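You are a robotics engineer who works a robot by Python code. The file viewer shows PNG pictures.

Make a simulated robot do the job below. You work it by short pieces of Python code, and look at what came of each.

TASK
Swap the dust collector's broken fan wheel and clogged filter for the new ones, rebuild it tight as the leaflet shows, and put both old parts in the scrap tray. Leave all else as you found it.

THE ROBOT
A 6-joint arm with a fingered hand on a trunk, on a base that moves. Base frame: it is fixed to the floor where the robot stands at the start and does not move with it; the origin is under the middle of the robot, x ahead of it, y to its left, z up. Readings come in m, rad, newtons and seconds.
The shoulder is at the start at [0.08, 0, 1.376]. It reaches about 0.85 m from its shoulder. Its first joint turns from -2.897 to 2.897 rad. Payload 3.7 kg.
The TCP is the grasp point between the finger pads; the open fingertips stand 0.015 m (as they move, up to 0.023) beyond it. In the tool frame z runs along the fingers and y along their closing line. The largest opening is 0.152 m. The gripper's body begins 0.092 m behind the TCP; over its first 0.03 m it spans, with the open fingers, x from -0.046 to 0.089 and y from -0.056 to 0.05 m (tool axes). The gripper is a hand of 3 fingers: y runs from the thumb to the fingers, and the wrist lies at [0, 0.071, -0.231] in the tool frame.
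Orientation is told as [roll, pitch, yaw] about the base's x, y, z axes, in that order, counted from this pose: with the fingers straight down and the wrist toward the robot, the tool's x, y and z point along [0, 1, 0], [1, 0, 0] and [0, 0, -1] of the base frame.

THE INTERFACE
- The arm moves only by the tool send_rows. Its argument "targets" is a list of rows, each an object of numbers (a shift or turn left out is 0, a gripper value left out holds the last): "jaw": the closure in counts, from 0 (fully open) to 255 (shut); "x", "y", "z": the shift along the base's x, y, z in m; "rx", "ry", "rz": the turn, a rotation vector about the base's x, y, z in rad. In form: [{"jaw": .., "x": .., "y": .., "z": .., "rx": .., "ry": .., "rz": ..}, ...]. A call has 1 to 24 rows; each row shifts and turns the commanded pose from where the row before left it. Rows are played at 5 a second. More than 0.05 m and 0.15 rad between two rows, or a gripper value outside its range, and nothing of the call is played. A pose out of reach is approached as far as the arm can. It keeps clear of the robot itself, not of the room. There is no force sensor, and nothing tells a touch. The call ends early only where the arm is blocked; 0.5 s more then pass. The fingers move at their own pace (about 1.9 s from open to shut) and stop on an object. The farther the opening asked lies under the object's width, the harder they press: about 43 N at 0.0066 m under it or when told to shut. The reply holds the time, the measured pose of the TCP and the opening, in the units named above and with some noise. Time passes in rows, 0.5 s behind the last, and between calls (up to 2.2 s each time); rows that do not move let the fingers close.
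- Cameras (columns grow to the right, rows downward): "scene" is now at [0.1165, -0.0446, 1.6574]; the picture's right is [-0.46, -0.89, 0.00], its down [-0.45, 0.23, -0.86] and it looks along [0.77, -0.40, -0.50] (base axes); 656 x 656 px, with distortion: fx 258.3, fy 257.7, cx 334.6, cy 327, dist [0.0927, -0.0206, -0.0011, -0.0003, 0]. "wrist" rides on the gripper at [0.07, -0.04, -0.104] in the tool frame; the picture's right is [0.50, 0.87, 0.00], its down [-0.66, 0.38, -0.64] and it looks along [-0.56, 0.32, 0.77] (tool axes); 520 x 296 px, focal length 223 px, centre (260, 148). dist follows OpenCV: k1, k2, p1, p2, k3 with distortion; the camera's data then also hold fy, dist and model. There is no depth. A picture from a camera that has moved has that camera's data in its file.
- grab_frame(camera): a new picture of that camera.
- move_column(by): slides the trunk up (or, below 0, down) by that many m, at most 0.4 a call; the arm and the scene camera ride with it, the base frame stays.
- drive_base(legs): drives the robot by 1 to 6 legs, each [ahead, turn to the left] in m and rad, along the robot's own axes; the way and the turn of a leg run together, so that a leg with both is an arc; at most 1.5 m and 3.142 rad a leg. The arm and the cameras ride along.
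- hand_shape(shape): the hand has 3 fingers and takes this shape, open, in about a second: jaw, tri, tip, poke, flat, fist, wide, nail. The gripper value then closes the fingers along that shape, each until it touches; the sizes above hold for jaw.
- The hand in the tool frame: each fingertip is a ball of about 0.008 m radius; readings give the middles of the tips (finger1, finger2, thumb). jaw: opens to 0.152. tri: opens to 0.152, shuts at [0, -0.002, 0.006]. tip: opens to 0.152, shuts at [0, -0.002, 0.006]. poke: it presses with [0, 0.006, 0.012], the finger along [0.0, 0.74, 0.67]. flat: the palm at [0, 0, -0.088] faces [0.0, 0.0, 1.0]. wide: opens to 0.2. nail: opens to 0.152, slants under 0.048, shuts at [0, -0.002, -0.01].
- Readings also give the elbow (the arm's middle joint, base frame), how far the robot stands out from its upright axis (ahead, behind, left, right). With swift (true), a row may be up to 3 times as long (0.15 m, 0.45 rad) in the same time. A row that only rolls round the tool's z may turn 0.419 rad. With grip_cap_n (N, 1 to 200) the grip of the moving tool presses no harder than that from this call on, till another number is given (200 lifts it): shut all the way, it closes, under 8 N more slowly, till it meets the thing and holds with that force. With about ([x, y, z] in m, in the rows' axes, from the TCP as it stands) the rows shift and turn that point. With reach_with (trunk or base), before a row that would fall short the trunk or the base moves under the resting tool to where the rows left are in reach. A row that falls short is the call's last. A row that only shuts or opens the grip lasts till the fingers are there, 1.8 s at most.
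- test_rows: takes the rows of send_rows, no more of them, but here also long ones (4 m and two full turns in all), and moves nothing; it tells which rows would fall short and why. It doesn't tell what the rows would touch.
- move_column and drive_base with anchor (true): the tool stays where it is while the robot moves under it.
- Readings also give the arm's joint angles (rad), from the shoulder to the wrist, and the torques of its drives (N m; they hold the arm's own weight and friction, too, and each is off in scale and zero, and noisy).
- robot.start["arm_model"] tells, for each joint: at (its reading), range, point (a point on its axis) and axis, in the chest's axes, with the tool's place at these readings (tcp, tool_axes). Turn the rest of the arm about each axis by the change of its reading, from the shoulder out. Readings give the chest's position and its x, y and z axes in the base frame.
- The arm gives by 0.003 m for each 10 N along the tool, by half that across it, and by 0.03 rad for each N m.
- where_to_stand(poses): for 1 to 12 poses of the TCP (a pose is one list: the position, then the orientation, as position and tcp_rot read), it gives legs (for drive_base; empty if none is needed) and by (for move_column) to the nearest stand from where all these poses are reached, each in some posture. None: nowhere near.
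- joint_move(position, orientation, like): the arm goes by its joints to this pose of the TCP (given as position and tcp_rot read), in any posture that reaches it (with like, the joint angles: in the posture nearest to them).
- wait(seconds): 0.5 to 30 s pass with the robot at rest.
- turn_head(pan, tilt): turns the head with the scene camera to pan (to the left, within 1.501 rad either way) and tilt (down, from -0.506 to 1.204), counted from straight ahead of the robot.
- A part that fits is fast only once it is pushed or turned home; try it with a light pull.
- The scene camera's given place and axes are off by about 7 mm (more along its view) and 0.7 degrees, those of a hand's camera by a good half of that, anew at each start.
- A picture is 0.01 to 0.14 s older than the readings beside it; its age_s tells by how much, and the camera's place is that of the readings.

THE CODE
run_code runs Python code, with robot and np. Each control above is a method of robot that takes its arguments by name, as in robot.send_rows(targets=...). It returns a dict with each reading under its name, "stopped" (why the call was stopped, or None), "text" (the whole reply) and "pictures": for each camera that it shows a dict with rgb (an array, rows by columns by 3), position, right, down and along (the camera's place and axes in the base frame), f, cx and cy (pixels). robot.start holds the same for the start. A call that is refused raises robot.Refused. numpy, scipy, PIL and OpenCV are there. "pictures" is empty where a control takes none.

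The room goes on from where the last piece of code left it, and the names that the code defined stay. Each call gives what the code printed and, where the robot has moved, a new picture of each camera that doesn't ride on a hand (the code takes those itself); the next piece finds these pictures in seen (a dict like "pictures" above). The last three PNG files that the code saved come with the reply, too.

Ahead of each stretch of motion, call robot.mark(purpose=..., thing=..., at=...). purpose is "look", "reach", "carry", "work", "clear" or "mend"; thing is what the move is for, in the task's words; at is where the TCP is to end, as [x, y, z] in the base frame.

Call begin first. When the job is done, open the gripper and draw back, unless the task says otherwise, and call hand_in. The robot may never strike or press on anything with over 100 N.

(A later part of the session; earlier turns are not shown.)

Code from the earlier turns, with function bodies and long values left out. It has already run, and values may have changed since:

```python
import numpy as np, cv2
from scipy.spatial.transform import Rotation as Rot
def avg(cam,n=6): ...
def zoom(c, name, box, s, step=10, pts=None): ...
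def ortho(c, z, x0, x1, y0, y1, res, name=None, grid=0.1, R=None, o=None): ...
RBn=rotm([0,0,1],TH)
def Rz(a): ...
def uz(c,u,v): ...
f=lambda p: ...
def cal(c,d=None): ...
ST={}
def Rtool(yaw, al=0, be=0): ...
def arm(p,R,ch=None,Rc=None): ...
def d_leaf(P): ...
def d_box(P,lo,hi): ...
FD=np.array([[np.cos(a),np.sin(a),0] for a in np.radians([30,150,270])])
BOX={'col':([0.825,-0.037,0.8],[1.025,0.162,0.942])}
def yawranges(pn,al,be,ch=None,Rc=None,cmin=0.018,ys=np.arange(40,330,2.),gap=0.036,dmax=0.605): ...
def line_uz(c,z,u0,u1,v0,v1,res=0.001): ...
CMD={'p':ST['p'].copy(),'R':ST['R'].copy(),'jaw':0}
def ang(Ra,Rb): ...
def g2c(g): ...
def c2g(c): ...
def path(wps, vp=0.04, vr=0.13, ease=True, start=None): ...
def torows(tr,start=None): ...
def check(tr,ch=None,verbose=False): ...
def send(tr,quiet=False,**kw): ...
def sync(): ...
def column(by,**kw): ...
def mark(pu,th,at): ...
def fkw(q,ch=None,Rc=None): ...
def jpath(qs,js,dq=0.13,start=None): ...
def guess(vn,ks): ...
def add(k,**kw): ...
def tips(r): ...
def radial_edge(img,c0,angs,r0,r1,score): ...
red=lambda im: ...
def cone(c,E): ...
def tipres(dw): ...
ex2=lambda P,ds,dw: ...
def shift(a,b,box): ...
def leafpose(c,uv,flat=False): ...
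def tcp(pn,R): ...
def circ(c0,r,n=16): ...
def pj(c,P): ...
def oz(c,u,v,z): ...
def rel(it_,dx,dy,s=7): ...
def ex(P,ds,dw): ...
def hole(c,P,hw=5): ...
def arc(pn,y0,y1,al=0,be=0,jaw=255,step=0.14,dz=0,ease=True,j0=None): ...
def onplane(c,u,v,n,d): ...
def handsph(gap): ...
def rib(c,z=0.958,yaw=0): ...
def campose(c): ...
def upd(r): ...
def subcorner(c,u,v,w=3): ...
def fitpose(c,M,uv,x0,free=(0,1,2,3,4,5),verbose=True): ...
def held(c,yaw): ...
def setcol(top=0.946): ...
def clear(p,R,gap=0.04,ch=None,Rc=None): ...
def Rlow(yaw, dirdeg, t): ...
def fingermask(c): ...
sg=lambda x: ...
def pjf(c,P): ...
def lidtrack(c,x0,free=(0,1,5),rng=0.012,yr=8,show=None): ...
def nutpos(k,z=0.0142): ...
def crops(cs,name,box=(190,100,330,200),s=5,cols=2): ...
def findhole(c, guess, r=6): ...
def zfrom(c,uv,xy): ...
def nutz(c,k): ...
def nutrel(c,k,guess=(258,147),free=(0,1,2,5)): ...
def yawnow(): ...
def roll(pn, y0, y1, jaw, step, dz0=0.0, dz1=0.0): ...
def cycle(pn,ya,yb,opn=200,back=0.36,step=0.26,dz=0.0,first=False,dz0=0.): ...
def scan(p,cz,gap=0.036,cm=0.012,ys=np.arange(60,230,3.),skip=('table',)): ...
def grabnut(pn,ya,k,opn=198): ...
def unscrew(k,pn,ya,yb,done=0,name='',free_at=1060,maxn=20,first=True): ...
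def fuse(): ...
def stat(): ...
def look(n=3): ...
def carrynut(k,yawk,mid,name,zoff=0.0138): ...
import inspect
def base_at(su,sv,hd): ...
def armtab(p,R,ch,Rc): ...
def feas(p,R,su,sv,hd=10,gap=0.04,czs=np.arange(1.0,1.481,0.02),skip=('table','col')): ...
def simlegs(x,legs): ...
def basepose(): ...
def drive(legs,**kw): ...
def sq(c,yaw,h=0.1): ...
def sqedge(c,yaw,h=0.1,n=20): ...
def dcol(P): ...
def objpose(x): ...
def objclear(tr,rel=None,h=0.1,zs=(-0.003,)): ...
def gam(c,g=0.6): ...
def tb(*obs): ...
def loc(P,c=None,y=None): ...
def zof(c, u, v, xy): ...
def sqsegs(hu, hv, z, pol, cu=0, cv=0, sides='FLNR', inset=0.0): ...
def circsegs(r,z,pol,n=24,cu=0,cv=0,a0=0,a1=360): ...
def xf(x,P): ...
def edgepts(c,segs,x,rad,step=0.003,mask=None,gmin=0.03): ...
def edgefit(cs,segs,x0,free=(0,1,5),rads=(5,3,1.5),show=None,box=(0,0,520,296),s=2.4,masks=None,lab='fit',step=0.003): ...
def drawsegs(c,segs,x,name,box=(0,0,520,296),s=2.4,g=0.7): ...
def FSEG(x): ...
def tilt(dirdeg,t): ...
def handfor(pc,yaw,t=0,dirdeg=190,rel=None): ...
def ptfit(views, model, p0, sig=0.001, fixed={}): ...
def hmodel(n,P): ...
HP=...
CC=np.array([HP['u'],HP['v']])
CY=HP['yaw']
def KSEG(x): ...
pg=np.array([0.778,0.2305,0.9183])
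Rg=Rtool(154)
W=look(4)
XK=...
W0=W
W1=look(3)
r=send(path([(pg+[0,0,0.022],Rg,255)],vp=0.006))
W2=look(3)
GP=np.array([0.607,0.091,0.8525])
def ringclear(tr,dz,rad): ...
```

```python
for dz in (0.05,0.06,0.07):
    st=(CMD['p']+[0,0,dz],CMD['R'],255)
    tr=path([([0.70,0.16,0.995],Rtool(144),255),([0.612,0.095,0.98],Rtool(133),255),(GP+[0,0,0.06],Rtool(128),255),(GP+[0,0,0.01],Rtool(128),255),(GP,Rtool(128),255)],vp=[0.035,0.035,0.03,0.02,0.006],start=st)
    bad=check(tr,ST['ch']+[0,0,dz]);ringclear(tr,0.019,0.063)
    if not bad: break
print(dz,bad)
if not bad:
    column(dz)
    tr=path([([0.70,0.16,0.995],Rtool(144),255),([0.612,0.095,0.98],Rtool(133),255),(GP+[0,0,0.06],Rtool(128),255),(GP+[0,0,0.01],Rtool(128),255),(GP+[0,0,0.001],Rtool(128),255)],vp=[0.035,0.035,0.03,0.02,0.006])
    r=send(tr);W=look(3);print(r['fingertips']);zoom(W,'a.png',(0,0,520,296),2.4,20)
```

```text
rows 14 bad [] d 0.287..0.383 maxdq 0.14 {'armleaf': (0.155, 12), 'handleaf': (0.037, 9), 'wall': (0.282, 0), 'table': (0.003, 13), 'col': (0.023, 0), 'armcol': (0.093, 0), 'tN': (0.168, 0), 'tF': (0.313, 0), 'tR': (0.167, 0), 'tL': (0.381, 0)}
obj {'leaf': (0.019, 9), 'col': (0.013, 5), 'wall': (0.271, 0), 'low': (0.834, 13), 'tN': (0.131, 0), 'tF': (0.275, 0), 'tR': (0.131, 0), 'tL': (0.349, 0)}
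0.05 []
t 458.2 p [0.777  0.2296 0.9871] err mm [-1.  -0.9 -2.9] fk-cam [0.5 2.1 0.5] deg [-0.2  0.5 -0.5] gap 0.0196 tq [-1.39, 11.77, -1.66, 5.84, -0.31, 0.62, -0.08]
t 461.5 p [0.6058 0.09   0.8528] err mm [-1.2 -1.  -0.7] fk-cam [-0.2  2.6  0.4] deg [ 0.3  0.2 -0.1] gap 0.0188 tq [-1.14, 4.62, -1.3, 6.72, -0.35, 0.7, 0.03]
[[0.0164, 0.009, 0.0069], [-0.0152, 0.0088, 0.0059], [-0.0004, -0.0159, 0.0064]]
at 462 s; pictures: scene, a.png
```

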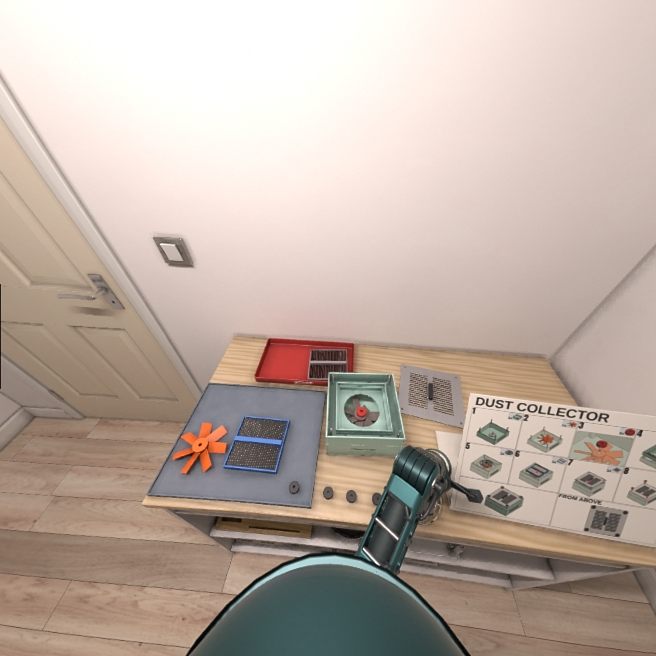

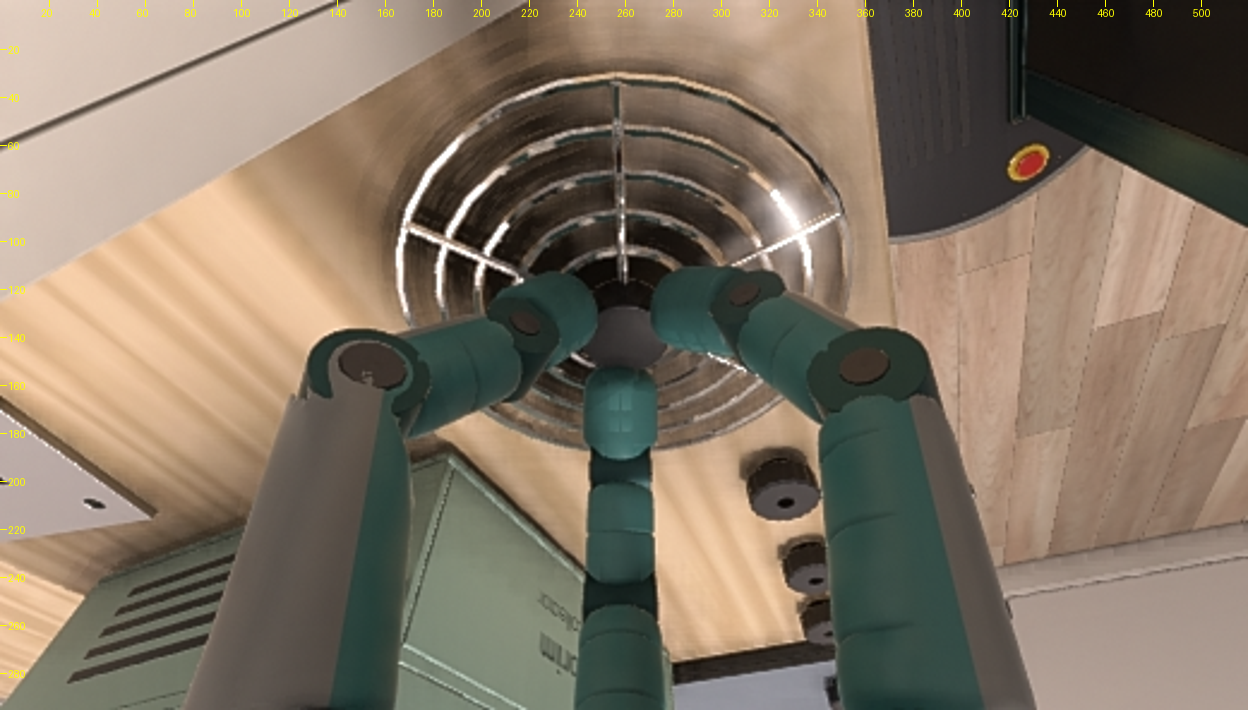

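```python
p=CMD['p']-[0,0,0.0007];mark('clear','guard',p)
r=send([(p,CMD['R'],255),(p,CMD['R'],198)]);WGP=look(4);GUARD_CMD=(CMD['p'].copy(),CMD['R'].copy(),ST['pm'].copy(),ST['ch'][2])
XG=edgefit(WGP,KSEG,[*ST['pm'][:2],0.845,0,0,0,0.0111],free=(0,1,2),rads=(4,2,1),step=0.001,show='a.png',box=(140,20,380,220),s=5,masks=[None]);print(XG[:3]-ST['pm'])
SH=avg('scene',12);zoom(gam(SH,0.8),'b.png',(320,365,415,460),11,10)
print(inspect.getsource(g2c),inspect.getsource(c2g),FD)
print(robot.start.keys())
```

```text
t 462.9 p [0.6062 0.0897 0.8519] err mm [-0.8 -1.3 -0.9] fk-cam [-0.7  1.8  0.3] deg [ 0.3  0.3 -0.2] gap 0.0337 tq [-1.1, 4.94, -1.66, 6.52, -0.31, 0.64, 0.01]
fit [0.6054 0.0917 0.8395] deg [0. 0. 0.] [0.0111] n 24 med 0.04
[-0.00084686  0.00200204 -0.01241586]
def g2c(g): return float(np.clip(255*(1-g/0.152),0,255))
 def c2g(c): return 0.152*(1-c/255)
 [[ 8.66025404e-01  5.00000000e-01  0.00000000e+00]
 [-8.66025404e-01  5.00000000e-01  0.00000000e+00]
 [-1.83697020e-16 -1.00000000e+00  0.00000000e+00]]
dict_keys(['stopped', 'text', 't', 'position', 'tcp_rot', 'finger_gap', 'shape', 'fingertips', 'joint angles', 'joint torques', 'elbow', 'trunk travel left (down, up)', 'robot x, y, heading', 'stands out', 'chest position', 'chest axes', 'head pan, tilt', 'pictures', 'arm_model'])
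at 463 s; pictures: scene, a.png, b.png
```

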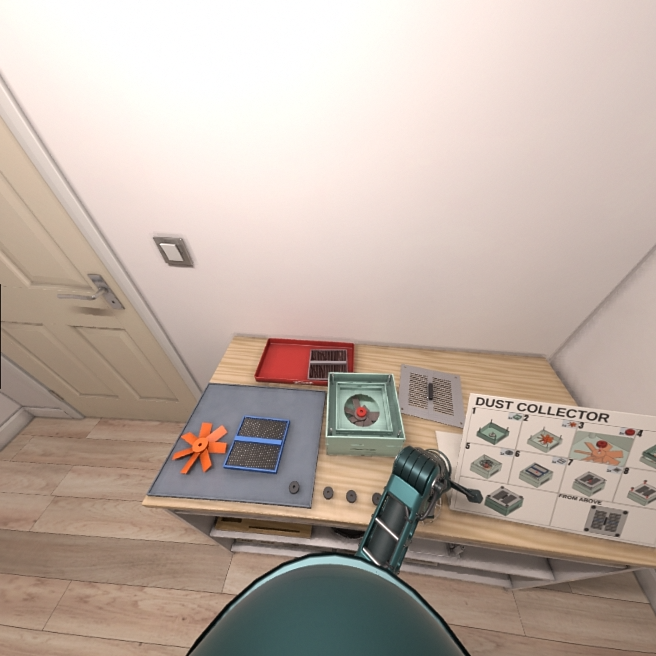

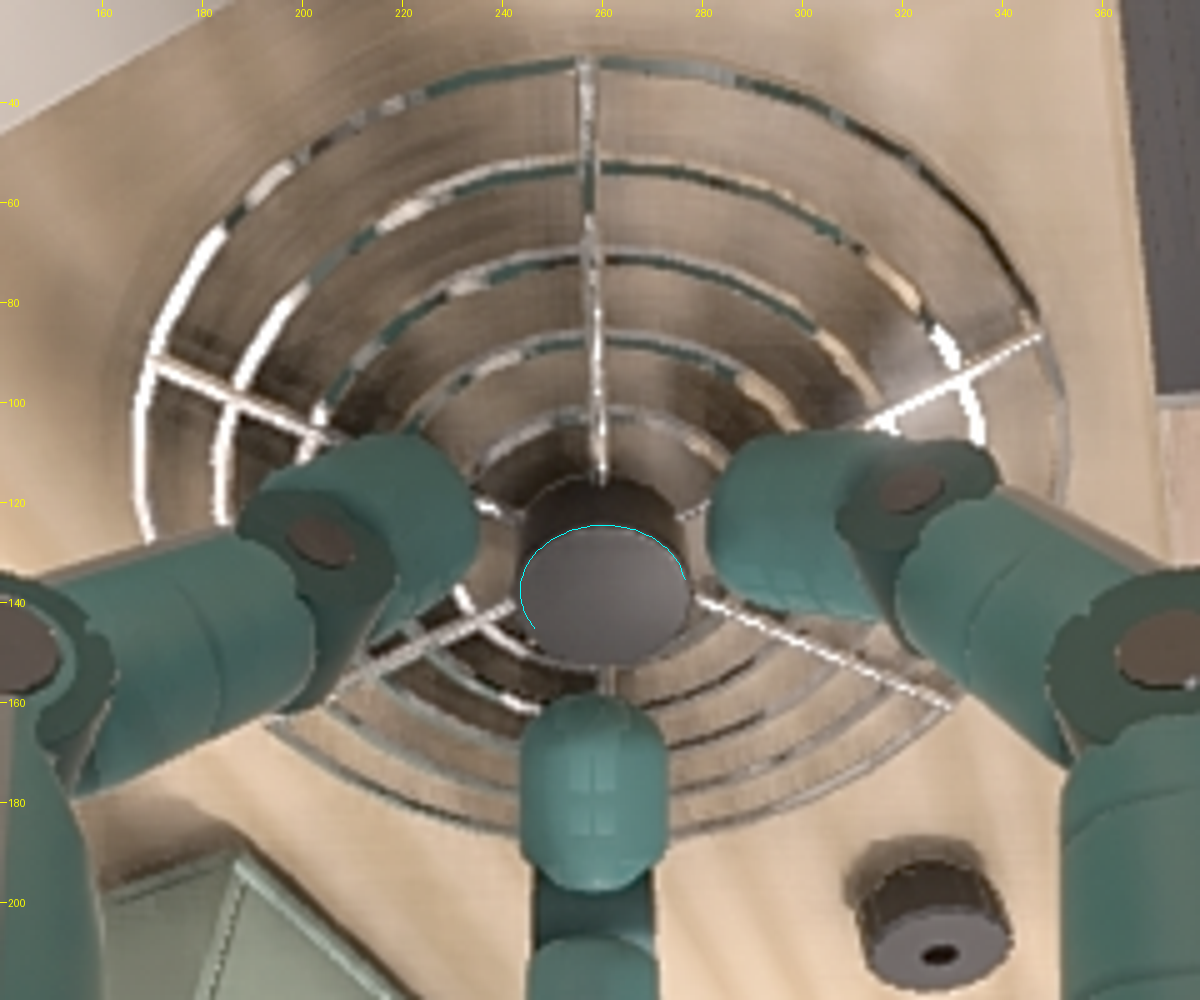

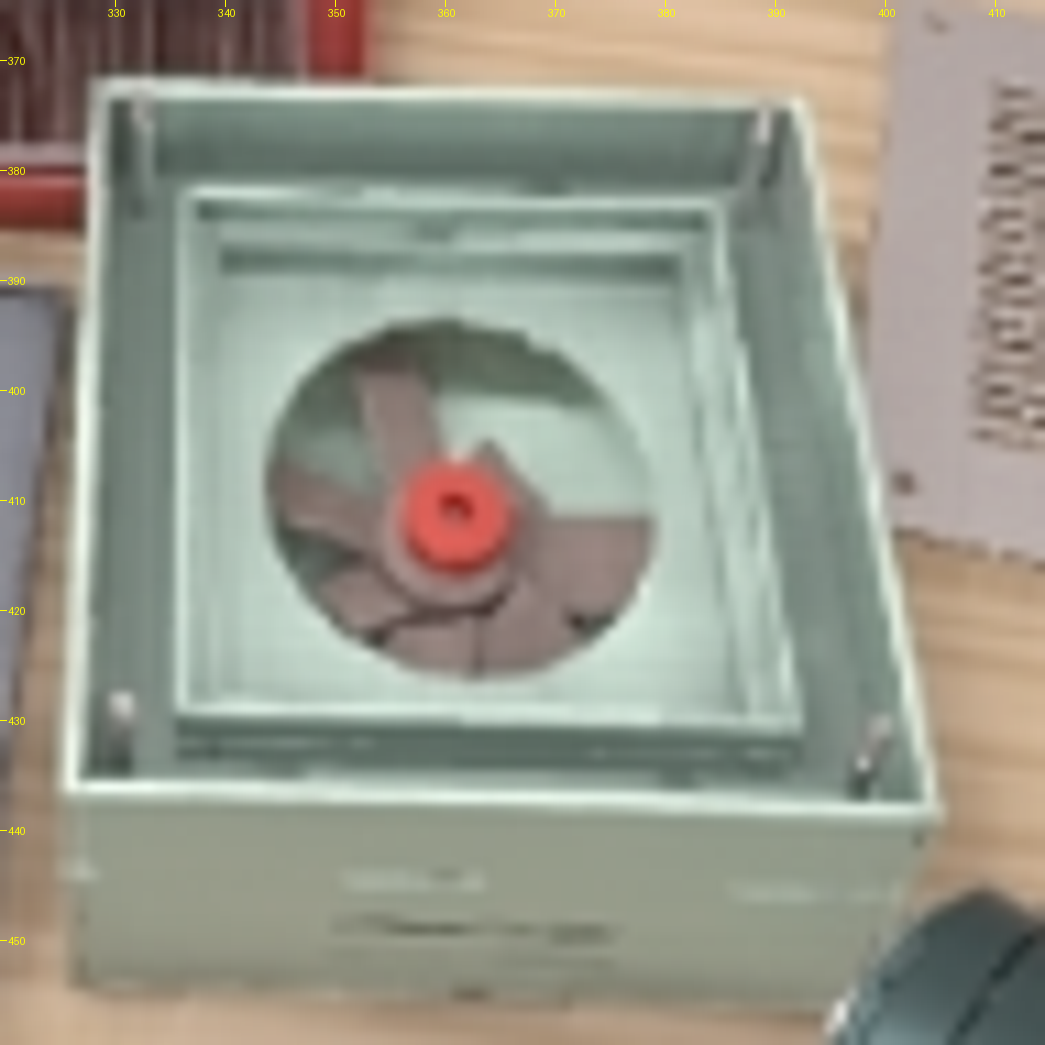

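```python
p0=CMD['p'].copy();hy=np.degrees(CY);Rh=Rtool(150+hy)
ph=np.r_[CC,0]+Rz(CY)@[0,-0.0133,0]
mark('reach','upper housing',ph+[0,0,0.922])
tr=path([(p0+[0,0,0.03],CMD['R'],198),([0.615,0.105,0.96],Rtool(133),190),([0.69,0.165,0.995],Rtool(144),110),(ph+[0.0005,0.002,0.985],Rh,0)],vp=[0.02,0.045,0.04,0.03])
bad=check(tr)
if not bad:
    r=send(tr);print(r['fingertips'])
    r=upd(robot.hand_shape(shape='wide'));print(r['text']);CMD['jaw']=0.;stat()
    W=look(4);zoom(gam(W,.8),'a.png',(0,0,520,296),2.4,20)
```

```text
rows 11 bad [] d 0.294..0.397 maxdq 0.17 {'armleaf': (0.157, 0), 'handleaf': (0.027, 0), 'wall': (0.237, 10), 'table': (0.009, 0), 'col': (0.016, 10), 'armcol': (0.089, 10), 'tN': (0.138, 10), 'tF': (0.255, 10), 'tR': (0.138, 10), 'tL': (0.327, 10)}
t 465.6 p [0.7781 0.2152 0.9843] err mm [-0.7 -1.3 -0.7] fk-cam [ 0.8  1.9 -0.5] deg [-0.1  0.7  0. ] gap 0.1068 tq [-0.75, 10.69, -1.83, 5.81, -0.21, 0.73, 0.0]
[[0.0552, 0.0316, 0.0068], [-0.0533, 0.0311, 0.007], [-0.0001, -0.0634, 0.0073]]
t: 466.5
position: [0.8068, 0.0047, 0.9845]
tcp_rot: [0.005, -0.009, 2.425]
finger_gap: 0.197
shape: wide
fingertips: [[0.0945, 0.0545, -0.0089], [-0.0945, 0.0536, -0.0086], [-0.0004, -0.1076, -0.0115]]
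joint angles: [0.12, 0.457, 0.0, 1.96, -0.248, -1.759, -2.894]
joint torques: [-1.12, 11.15, -1.72, 5.69, -0.27, 0.68, 0.02]
elbow: [0.5688, 0.1179, 1.043]
trunk travel left (down, up): [-0.694, 0.146]
robot x, y, heading: [0.3148, 0.1959, -0.22]
stands out: [0.627, 0.268, 0.304, 0.304]
chest position: [0.3182, 0.1952, 1.3334]
chest axes: [[0.9769, -0.2138, -0.0001], [0.2138, 0.9769, 0.0], [0.0, 0.0, 1.0]]
head pan, tilt: [0.049, 0.75]
t 466.5 p [0.7781 0.2147 0.9836] err mm [-0.7 -1.8 -1.4] fk-cam [-0.6  2.1  1.2] deg [-0.1  0.6 -0.1] gap 0.197 tq [-1.12, 11.15, -1.72, 5.69, -0.27, 0.68, 0.02]
at 466 s; pictures: scene, a.png
```

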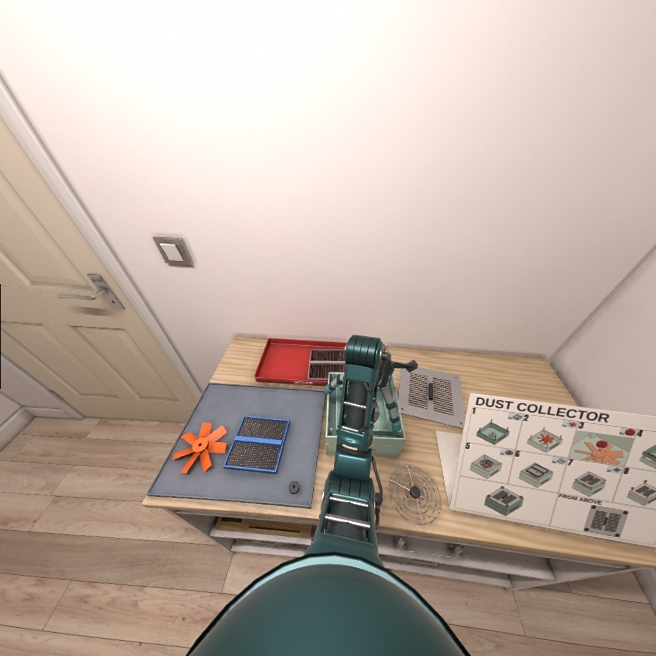

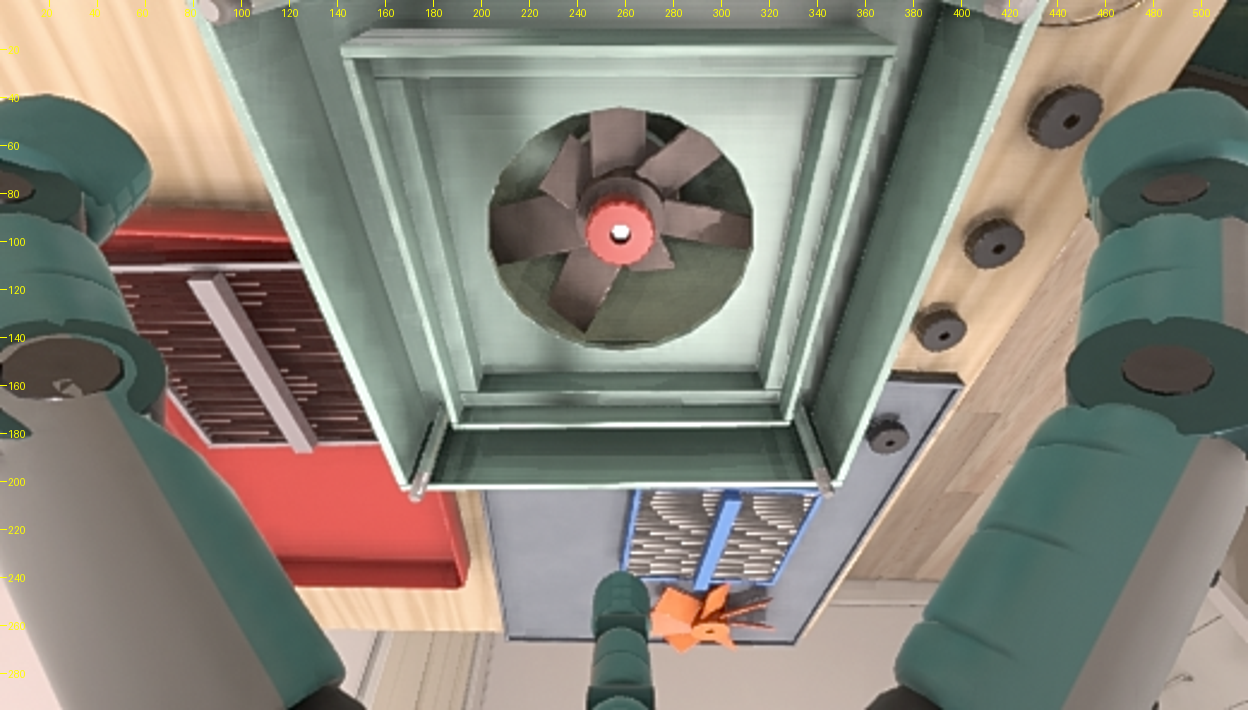

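```python
WH0=W
def HSEG(x):
    a,ai,c,ci,zc,rh,zf=x[6:13]
    return sqsegs(a,a,0,0,inset=0.018)+sqsegs(ai,ai,0,-1,inset=0.015)+sqsegs(c,c,zc,1,inset=0.003)+sqsegs(ci,ci,zc,-1,inset=0.003)+circsegs(rh,zf,-1,n=20,a0=-200,a1=20)
HPAR=[0.1,0.096,0.075,0.072,-0.014,0.05,-0.0394]
m=fingermask(W);m[:190,100:420]=False;m[:225,150:370]=False
XH=edgefit(W,HSEG,np.r_[CC,0.942,0,0,CY,HPAR],free=(0,1,2,5,11),rads=(2.5,1.5,1),masks=[m])
XH2=edgefit(W,HSEG,XH,free=(0,1,2,5,7,8,9,10,11,12),rads=(1.5,1),masks=[m],show='a.png',box=(70,0,450,220),s=3.4)
XH3=edgefit(W,HSEG,XH,free=(0,1,2,3,4,5),rads=(1.5,1),masks=[m])
print((ST['pm']-XH[:3])@Rz(XH[5]))
```

```text
fit [0.7763 0.2284 0.9413] deg [0.   0.   4.12] [ 0.1     0.096   0.075   0.072  -0.014   0.0518 -0.0394] n 736 med 0.25
fit [0.7763 0.2281 0.9416] deg [0.   0.   4.16] [ 0.1     0.0961  0.0745  0.0718 -0.0142  0.0516 -0.0408] n 745 med 0.19
fit [0.7763 0.2283 0.9413] deg [-0.   -0.    4.12] [ 0.1     0.096   0.075   0.072  -0.014   0.0518 -0.0394] n 735 med 0.25
[ 0.00076568 -0.01375518  0.04233102]
at 466 s; pictures: a.png
```

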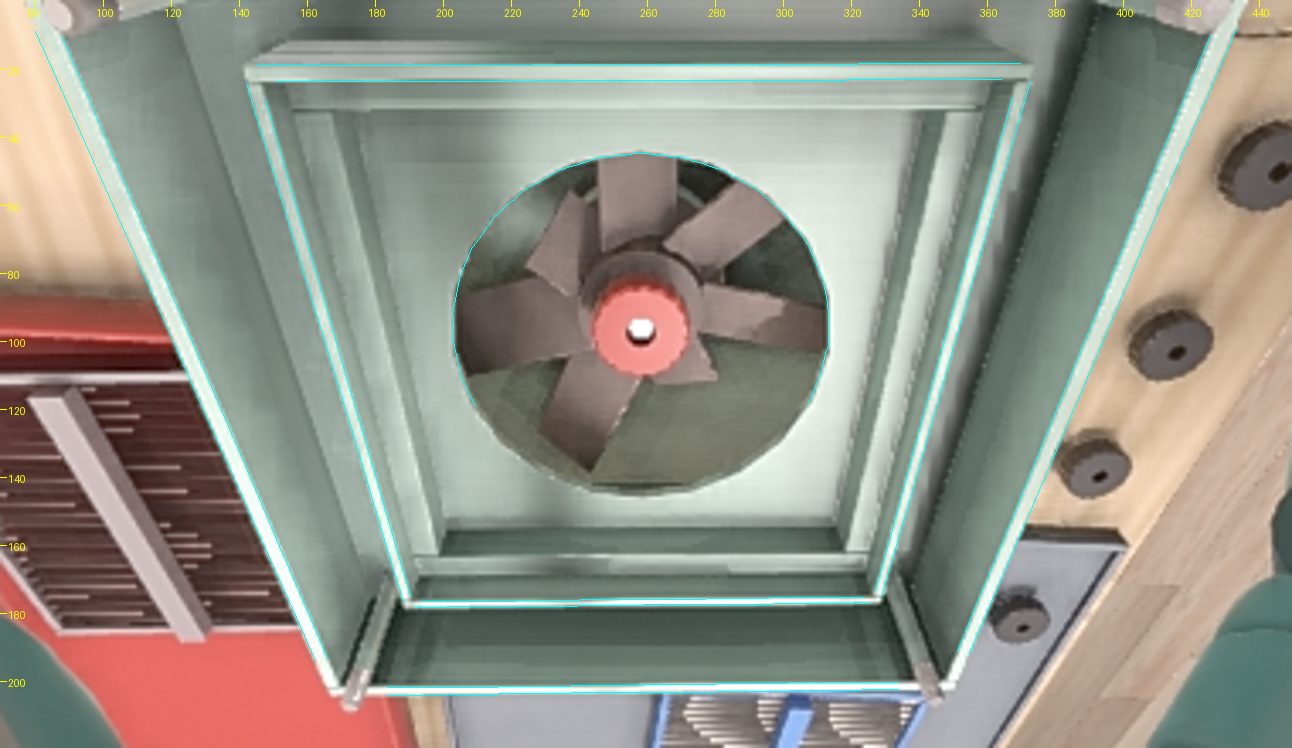

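```python
HPAR=[0.1,0.096,0.0747,0.072,-0.014,0.0517,-0.040];XH=np.r_[XH[:6],HPAR]
def tipsin(x,r=None):
    r=r or ST['r'];T=np.array(r['fingertips'])@ST['R'].T+ST['pm'];return (T-x[:3])@Rot.from_rotvec(x[3:6]).as_matrix()
def hmask(W):
    im=W['rgb'].astype(int);m=((im[...,1]-im[...,0])>18)&((im[...,2]-im[...,0])>16)&(im[...,1]-im[...,2]<9)
    return cv2.dilate(cv2.morphologyEx(m.astype(np.uint8),cv2.MORPH_OPEN,np.ones((3,3))),np.ones((9,9)))>0
p=CMD['p']+[-0.0008,0.0004,0];p[2]=0.957
r=send(path([(p,Rh,26)],vp=0.01));print(r['fingertips']);W=look(4)
x=edgefit(W,HSEG,XH,free=(0,1,2,5),rads=(3,1.5,1),masks=[hmask(W)],show='a.png');print(np.round(tipsin(x),4))
```

```text
t 467.7 p [0.7767 0.2149 0.9549] err mm [-1.3 -2.1 -2.1] fk-cam [-0.9  2.4  0.3] deg [ 0.   0.7 -0.1] gap 0.1816 tq [-1.13, 10.52, -1.73, 6.2, -0.29, 0.69, 0.02]
[[0.084, 0.0492, -0.0023], [-0.0844, 0.0485, -0.0024], [0.0002, -0.0981, -0.0036]]
fit [0.7766 0.2282 0.9419] deg [0.   0.   4.17] [ 0.1     0.096   0.0747  0.072  -0.014   0.0517 -0.04  ] n 680 med 0.25
[[-0.0856 -0.0613  0.0162]
 [-0.0004  0.084   0.0155]
 [ 0.0839 -0.0628  0.0155]]
at 468 s; pictures: scene, a.png
```

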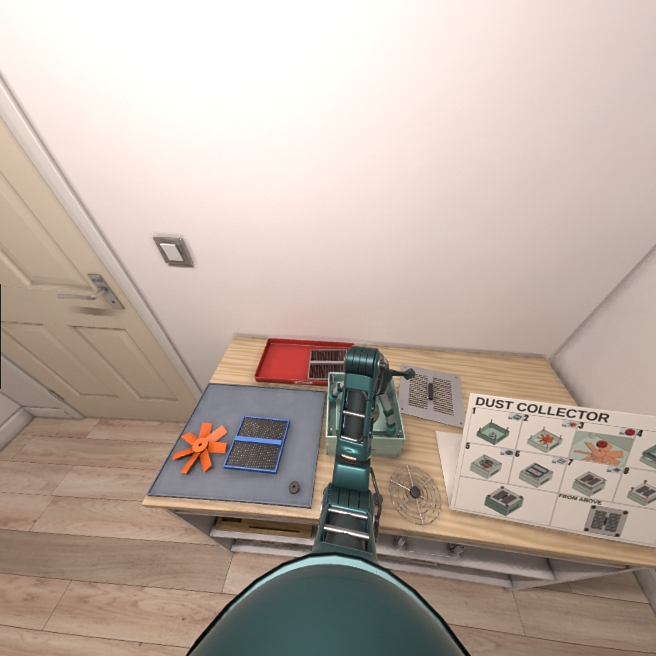

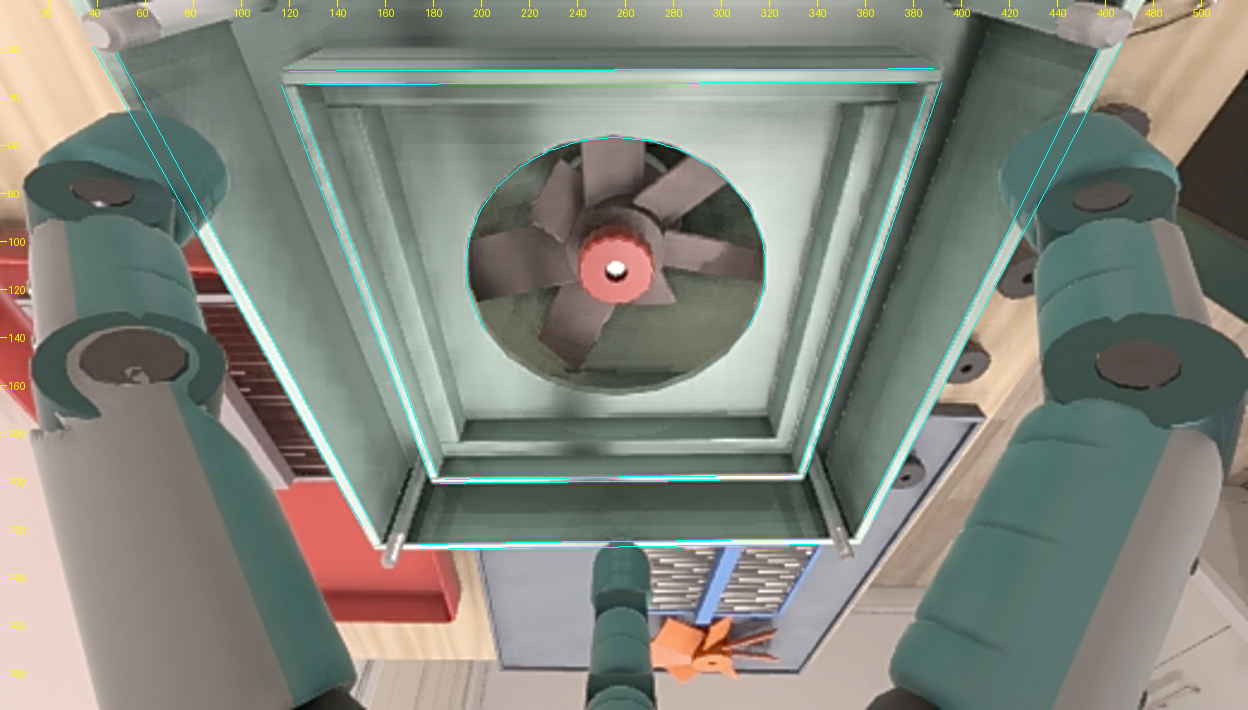

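```python
pg=CMD['p']+[0.0008,0.0013,-0.034]
r=send(path([(CMD['p']+[0.0008,0.0013,-0.008],Rh,26),(pg,Rh,26)],vp=0.007));print(r['fingertips']);W=look(4)
x=edgefit(W,HSEG,x,free=(0,1,2,5),rads=(3,1.5,1),masks=[hmask(W)],show='a.png');print(np.round(tipsin(x),4))
```

```text
t 469.3 p [0.7782 0.2187 0.9206] err mm [-0.6  0.4 -2.4] fk-cam [-1.  -0.1  1.3] deg [-0.   0.5 -0.1] gap 0.1818 tq [-0.9, 10.03, -1.47, 5.73, -0.27, 0.74, 0.05]
[[0.0857, 0.0493, -0.0027], [-0.0848, 0.0493, -0.0031], [0.0002, -0.0981, -0.0036]]
fit [0.7769 0.2287 0.9416] deg [0.   0.   4.21] [ 0.1     0.096   0.0747  0.072  -0.014   0.0517 -0.04  ] n 496 med 0.27
[[-0.0851 -0.0594 -0.0176]
 [ 0.0006  0.088  -0.0179]
 [ 0.0853 -0.0596 -0.0181]]
at 469 s; pictures: scene, a.png
```

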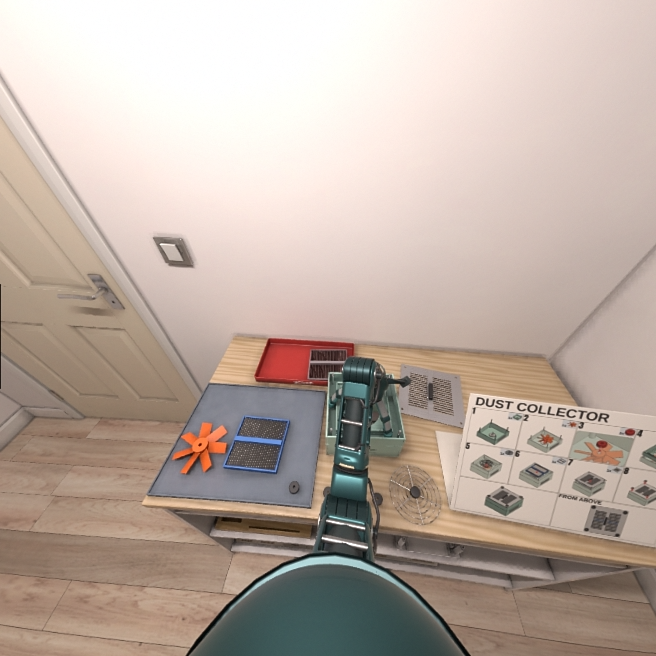

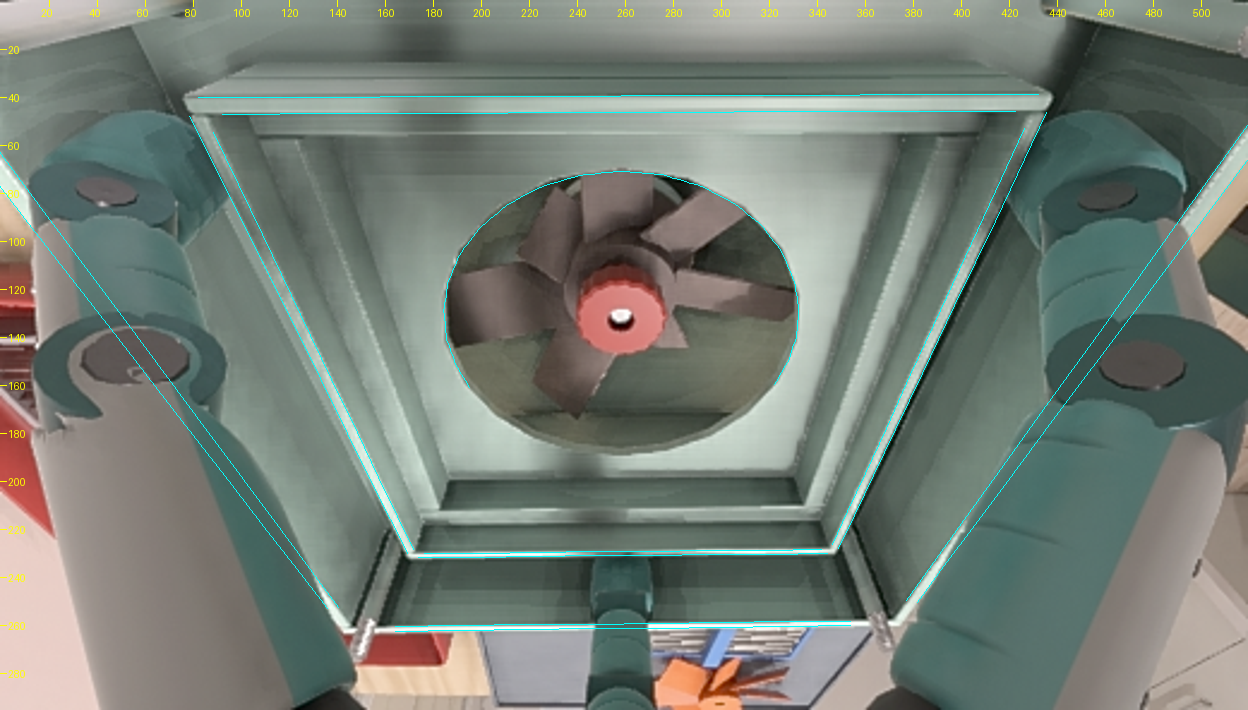

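```python
r=send([(pg,Rh,255)]*3,grip_cap_n=16);print(r['fingertips']);W=look(4)
x=edgefit(W,HSEG,x,free=(0,1,2,5),rads=(3,1.5,1),masks=[hmask(W)],show='a.png');print(np.round(tipsin(x),4));XH1=x.copy();WH1=W
```

```text
t 470.8 p [0.7785 0.2184 0.9228] err mm [-0.3  0.2 -0.2] fk-cam [0.9 1.  1.5] deg [-0.2  0.6 -0. ] gap 0.1705 tq [-0.9, 8.98, -1.68, 5.77, -0.72, 0.79, -0.08]
[[0.0808, 0.0469, 0.0003], [-0.0782, 0.0445, 0.0021], [-0.0002, -0.0925, 0.0009]]
fit [0.7775 0.2272 0.9425] deg [0.   0.   4.26] [ 0.1     0.096   0.0747  0.072  -0.014   0.0517 -0.04  ] n 474 med 0.22
[[-0.0808 -0.0552 -0.0191]
 [ 0.0012  0.0811 -0.0221]
 [ 0.0804 -0.0552 -0.0214]]
at 471 s; pictures: scene, a.png
```

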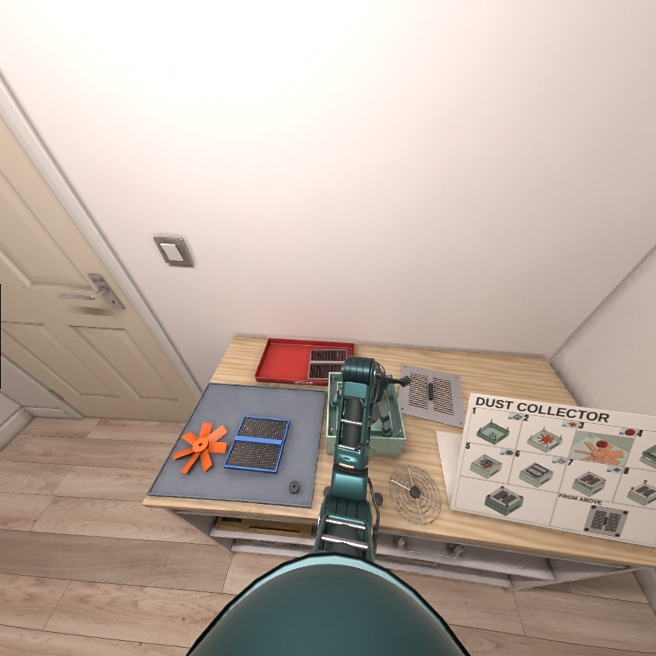

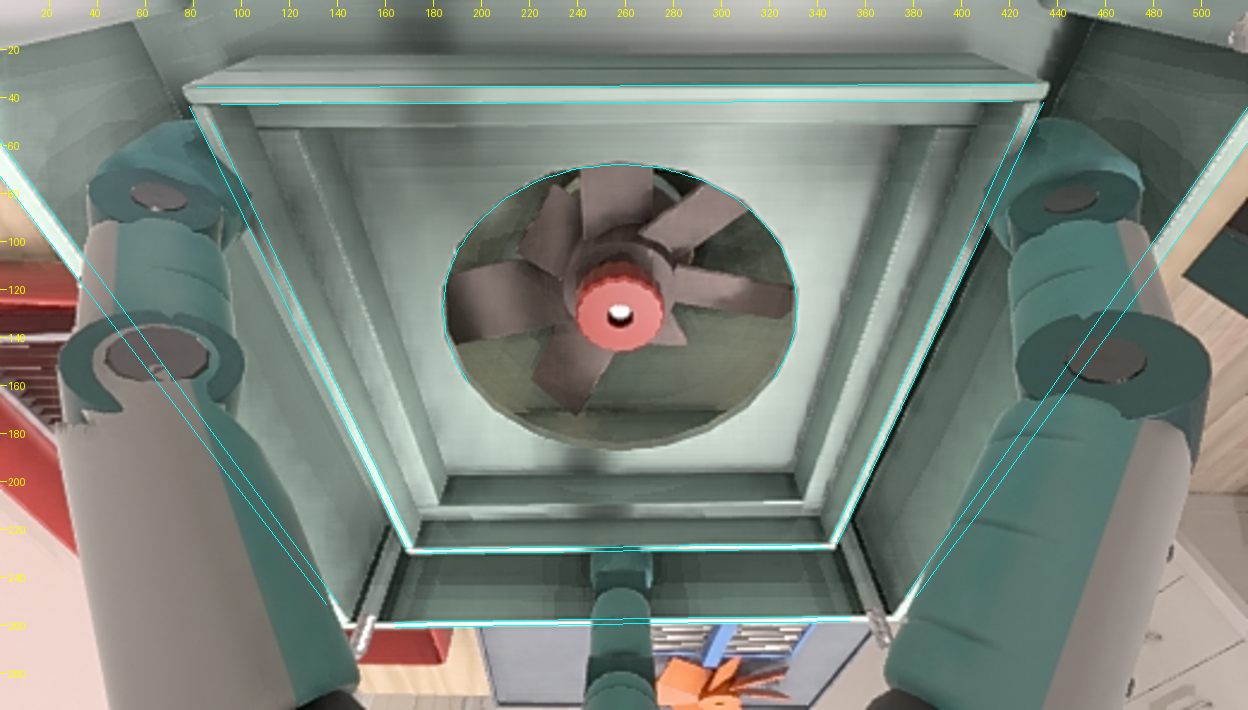

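```python
mark('carry','upper housing',[0.90,-0.014,0.86])
REL=(ST['R'].T@(x[:3]-ST['pm']),ST['R'].T@Rz(x[5]))
def predict(par,rel=None):
    rel=rel or REL;return np.r_[ST['pm']+ST['R']@rel[0],Rot.from_matrix(ST['R']@rel[1]).as_rotvec(),par]
r=send(path([(pg+[0,0,0.02],Rh,255)],vp=0.005));print(r['fingertips']);W=look(4)
x=edgefit(W,HSEG,predict(HPAR),free=(0,1,2,3,4,5),rads=(4,1.5,1),masks=[hmask(W)],show='a.png');print(np.round(tipsin(x),4))
S=avg('scene',4);zoom(S,'b.png',(300,340,440,480),7,20)
```

```text
t 472.5 p [0.7822 0.2234 0.9428] err mm [ 3.4  5.2 -0.2] fk-cam [0.1 0.2 2.5] deg [-0.1  0.   0.7] gap 0.1471 tq [3.52, 6.02, -1.48, 4.51, -2.79, -0.65, -0.79]
[[0.0531, 0.0307, 0.0107], [-0.0708, 0.0412, 0.0062], [0.0, -0.0817, 0.0061]]
fit [0.7782 0.2323 0.9628] deg [ 0.54 -2.42  4.42] [ 0.1     0.096   0.0747  0.072  -0.014   0.0517 -0.04  ] n 160 med 0.30
[[-0.0509 -0.0404 -0.0282]
 [ 0.0014  0.0725 -0.0269]
 [ 0.0731 -0.0498 -0.0288]]
at 472 s; pictures: scene, a.png, b.png
```

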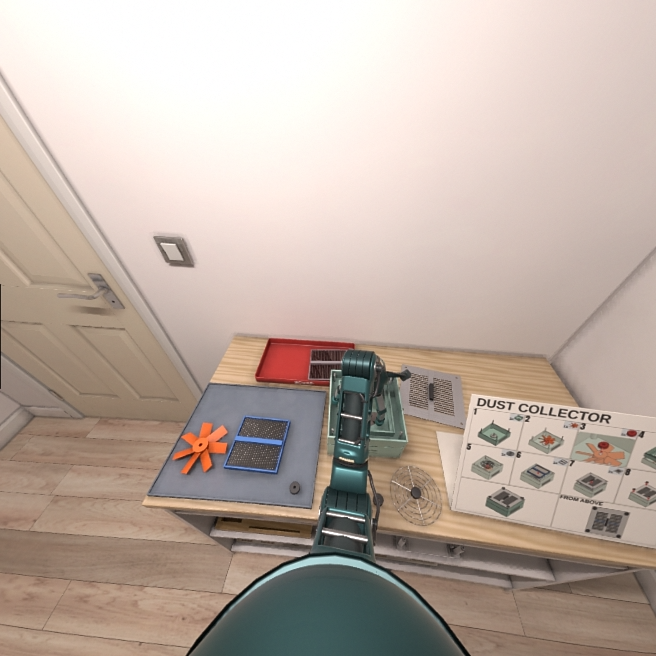

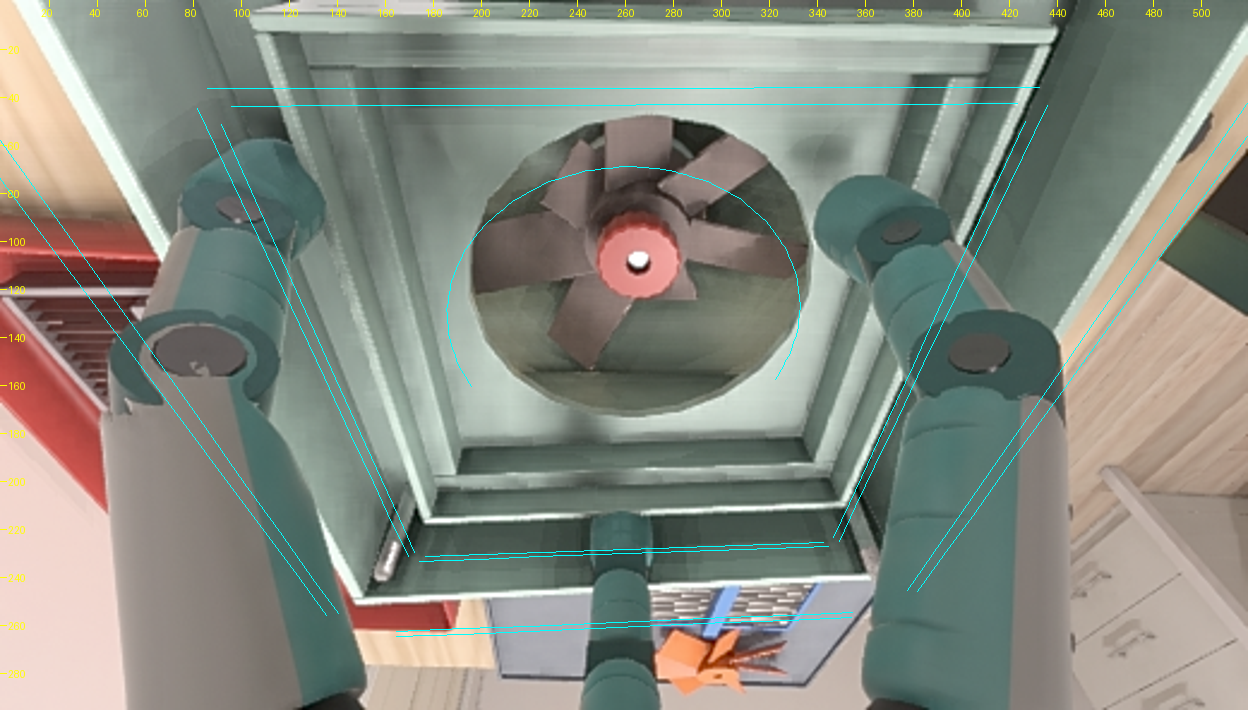

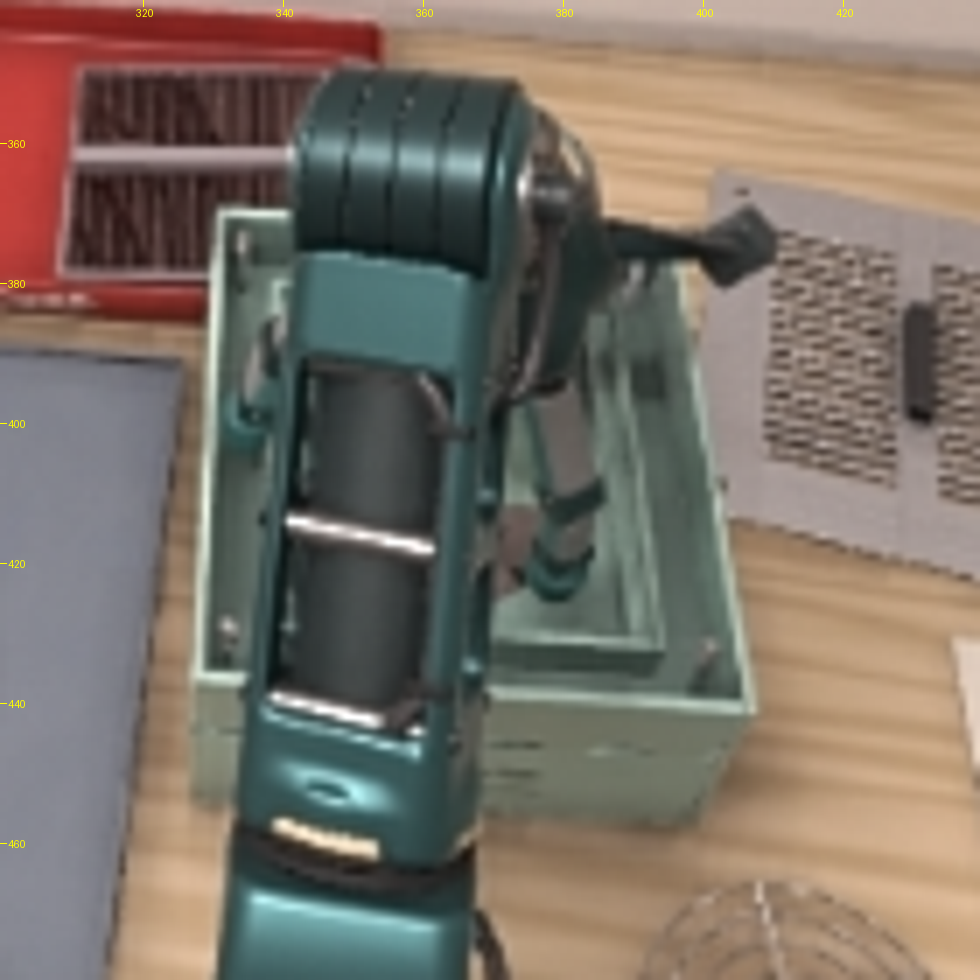

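```python
WH2=W
M=[hmodel(n,dict(HP,**dict(c=0.0747,ci=0.072,zc=-0.014,a=0.1))) for n in ['c_FR','c_FL','c_NL','h_FL','l_NR','lf_NL','lf_FL']]
x=fitpose(W,M,[(104.5,8.5),(176,217.5),(352,210.5),(148,251),(393,31),(333.5,182),(191,187)],[0.777,0.22,0.945,0,0,0.07])
x=edgefit(W,HSEG,np.r_[x,HPAR],free=(0,1,2,3,4,5),rads=(4,1.5,1),masks=[hmask(W)],show='a.png');print(np.round(tipsin(x),4));print(np.round(xf(x,sq([0,0],0)),4))
print(oz(WH1,257.5,129.5,0.893),oz(W,265,107,0.893))
ortho(cal(S),0.835,0.62,0.92,0.05,0.38,0.0005,'b.png',0.02,R=RBn,o=np.zeros(3))
ortho(cal(SH),0.835,0.62,0.92,0.05,0.38,0.0005,'c.png',0.02,R=RBn,o=np.zeros(3))
```

```text
pos [0.7734 0.2247 0.9496] deg [ 2.47 -3.24  3.65] res [-0.3 -0.5  0.7  0.4 -1.4  0.6  0.6  0.2 -0.  -0.2 -0.5  0.4  1.1 -0.2]
fit [0.7728 0.2234 0.9509] deg [ 2.08 -3.36  3.59] [ 0.1     0.096   0.0747  0.072  -0.014   0.0517 -0.04  ] n 503 med 0.22
[[-0.0442 -0.0329 -0.015 ]
 [ 0.0064  0.0808 -0.0176]
 [ 0.08   -0.0405 -0.0176]]
[[0.8788 0.1298 0.9534]
 [0.8661 0.3293 0.9603]
 [0.6669 0.317  0.9484]
 [0.6796 0.1175 0.9415]]
[0.77819173 0.22487973 0.893     ] [0.7768791  0.22204579 0.893     ]
at 472 s; pictures: a.png, b.png, c.png
```

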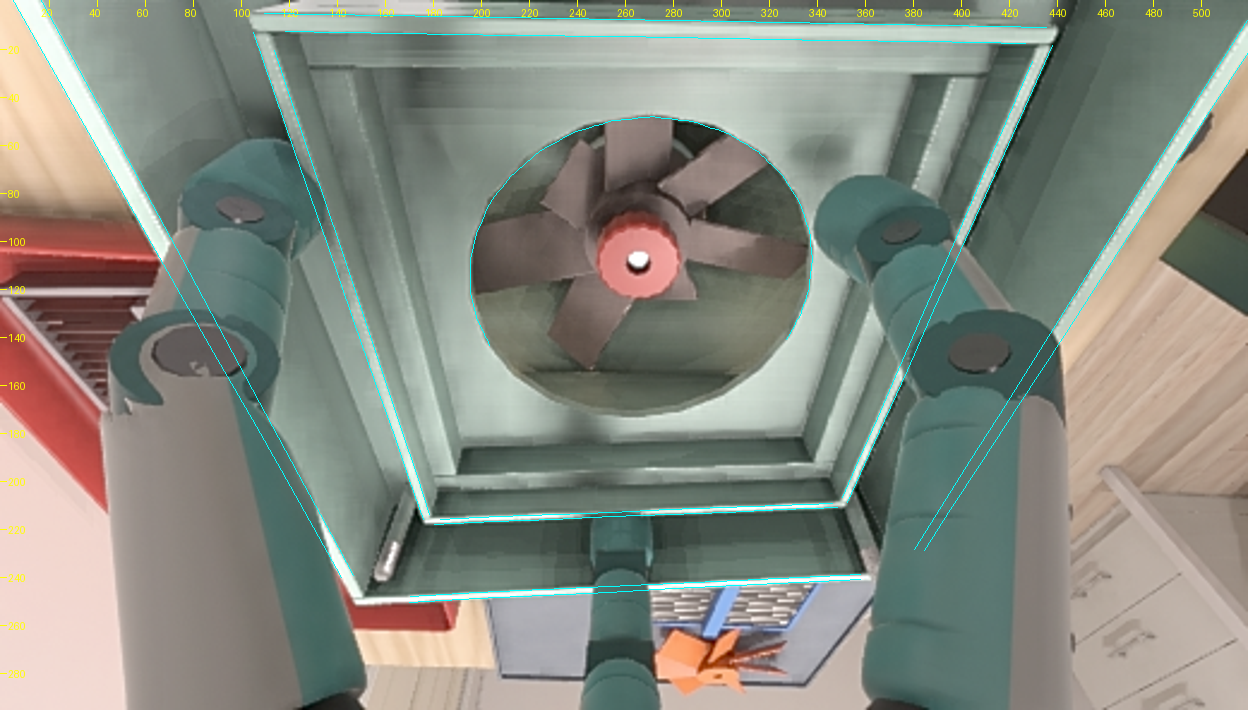

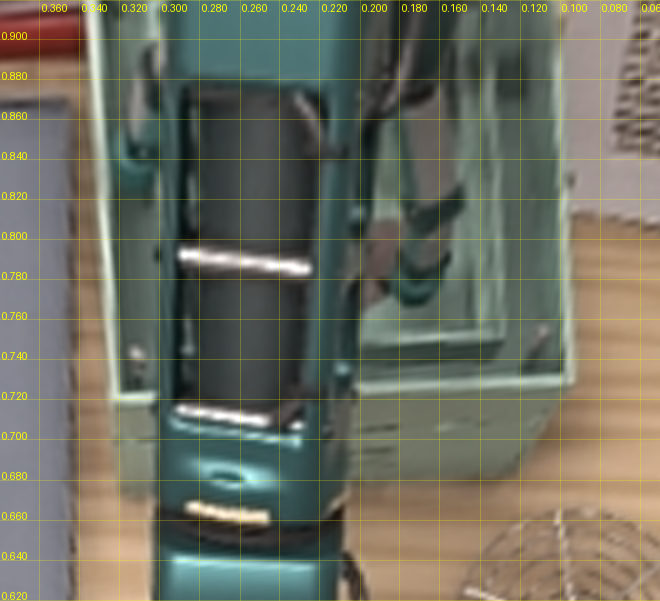

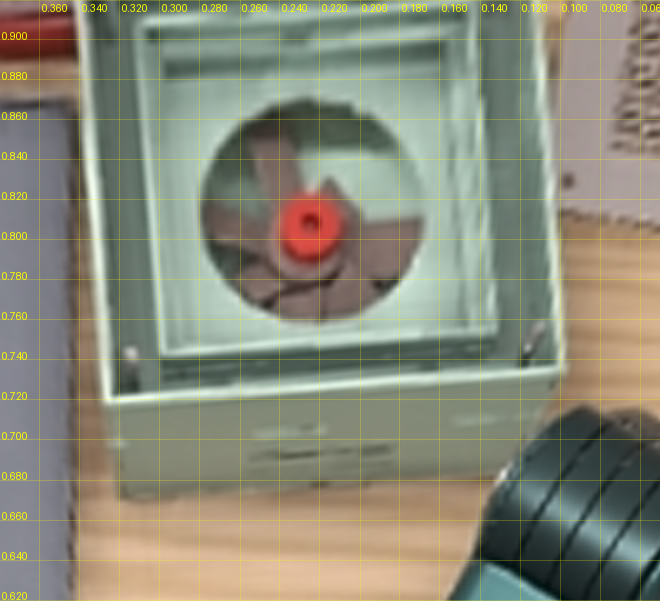

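```python
zoom(gam(WH2),'a.png',(130,170,400,280),5,10);zoom(gam(WH1),'b.png',(130,190,400,296),5,10)
S2=avg('scene',12);zoom(gam(S2,.8),'c.png',(315,400,420,470),12,10)
```

```text
at 472 s; pictures: a.png, b.png, c.png
```

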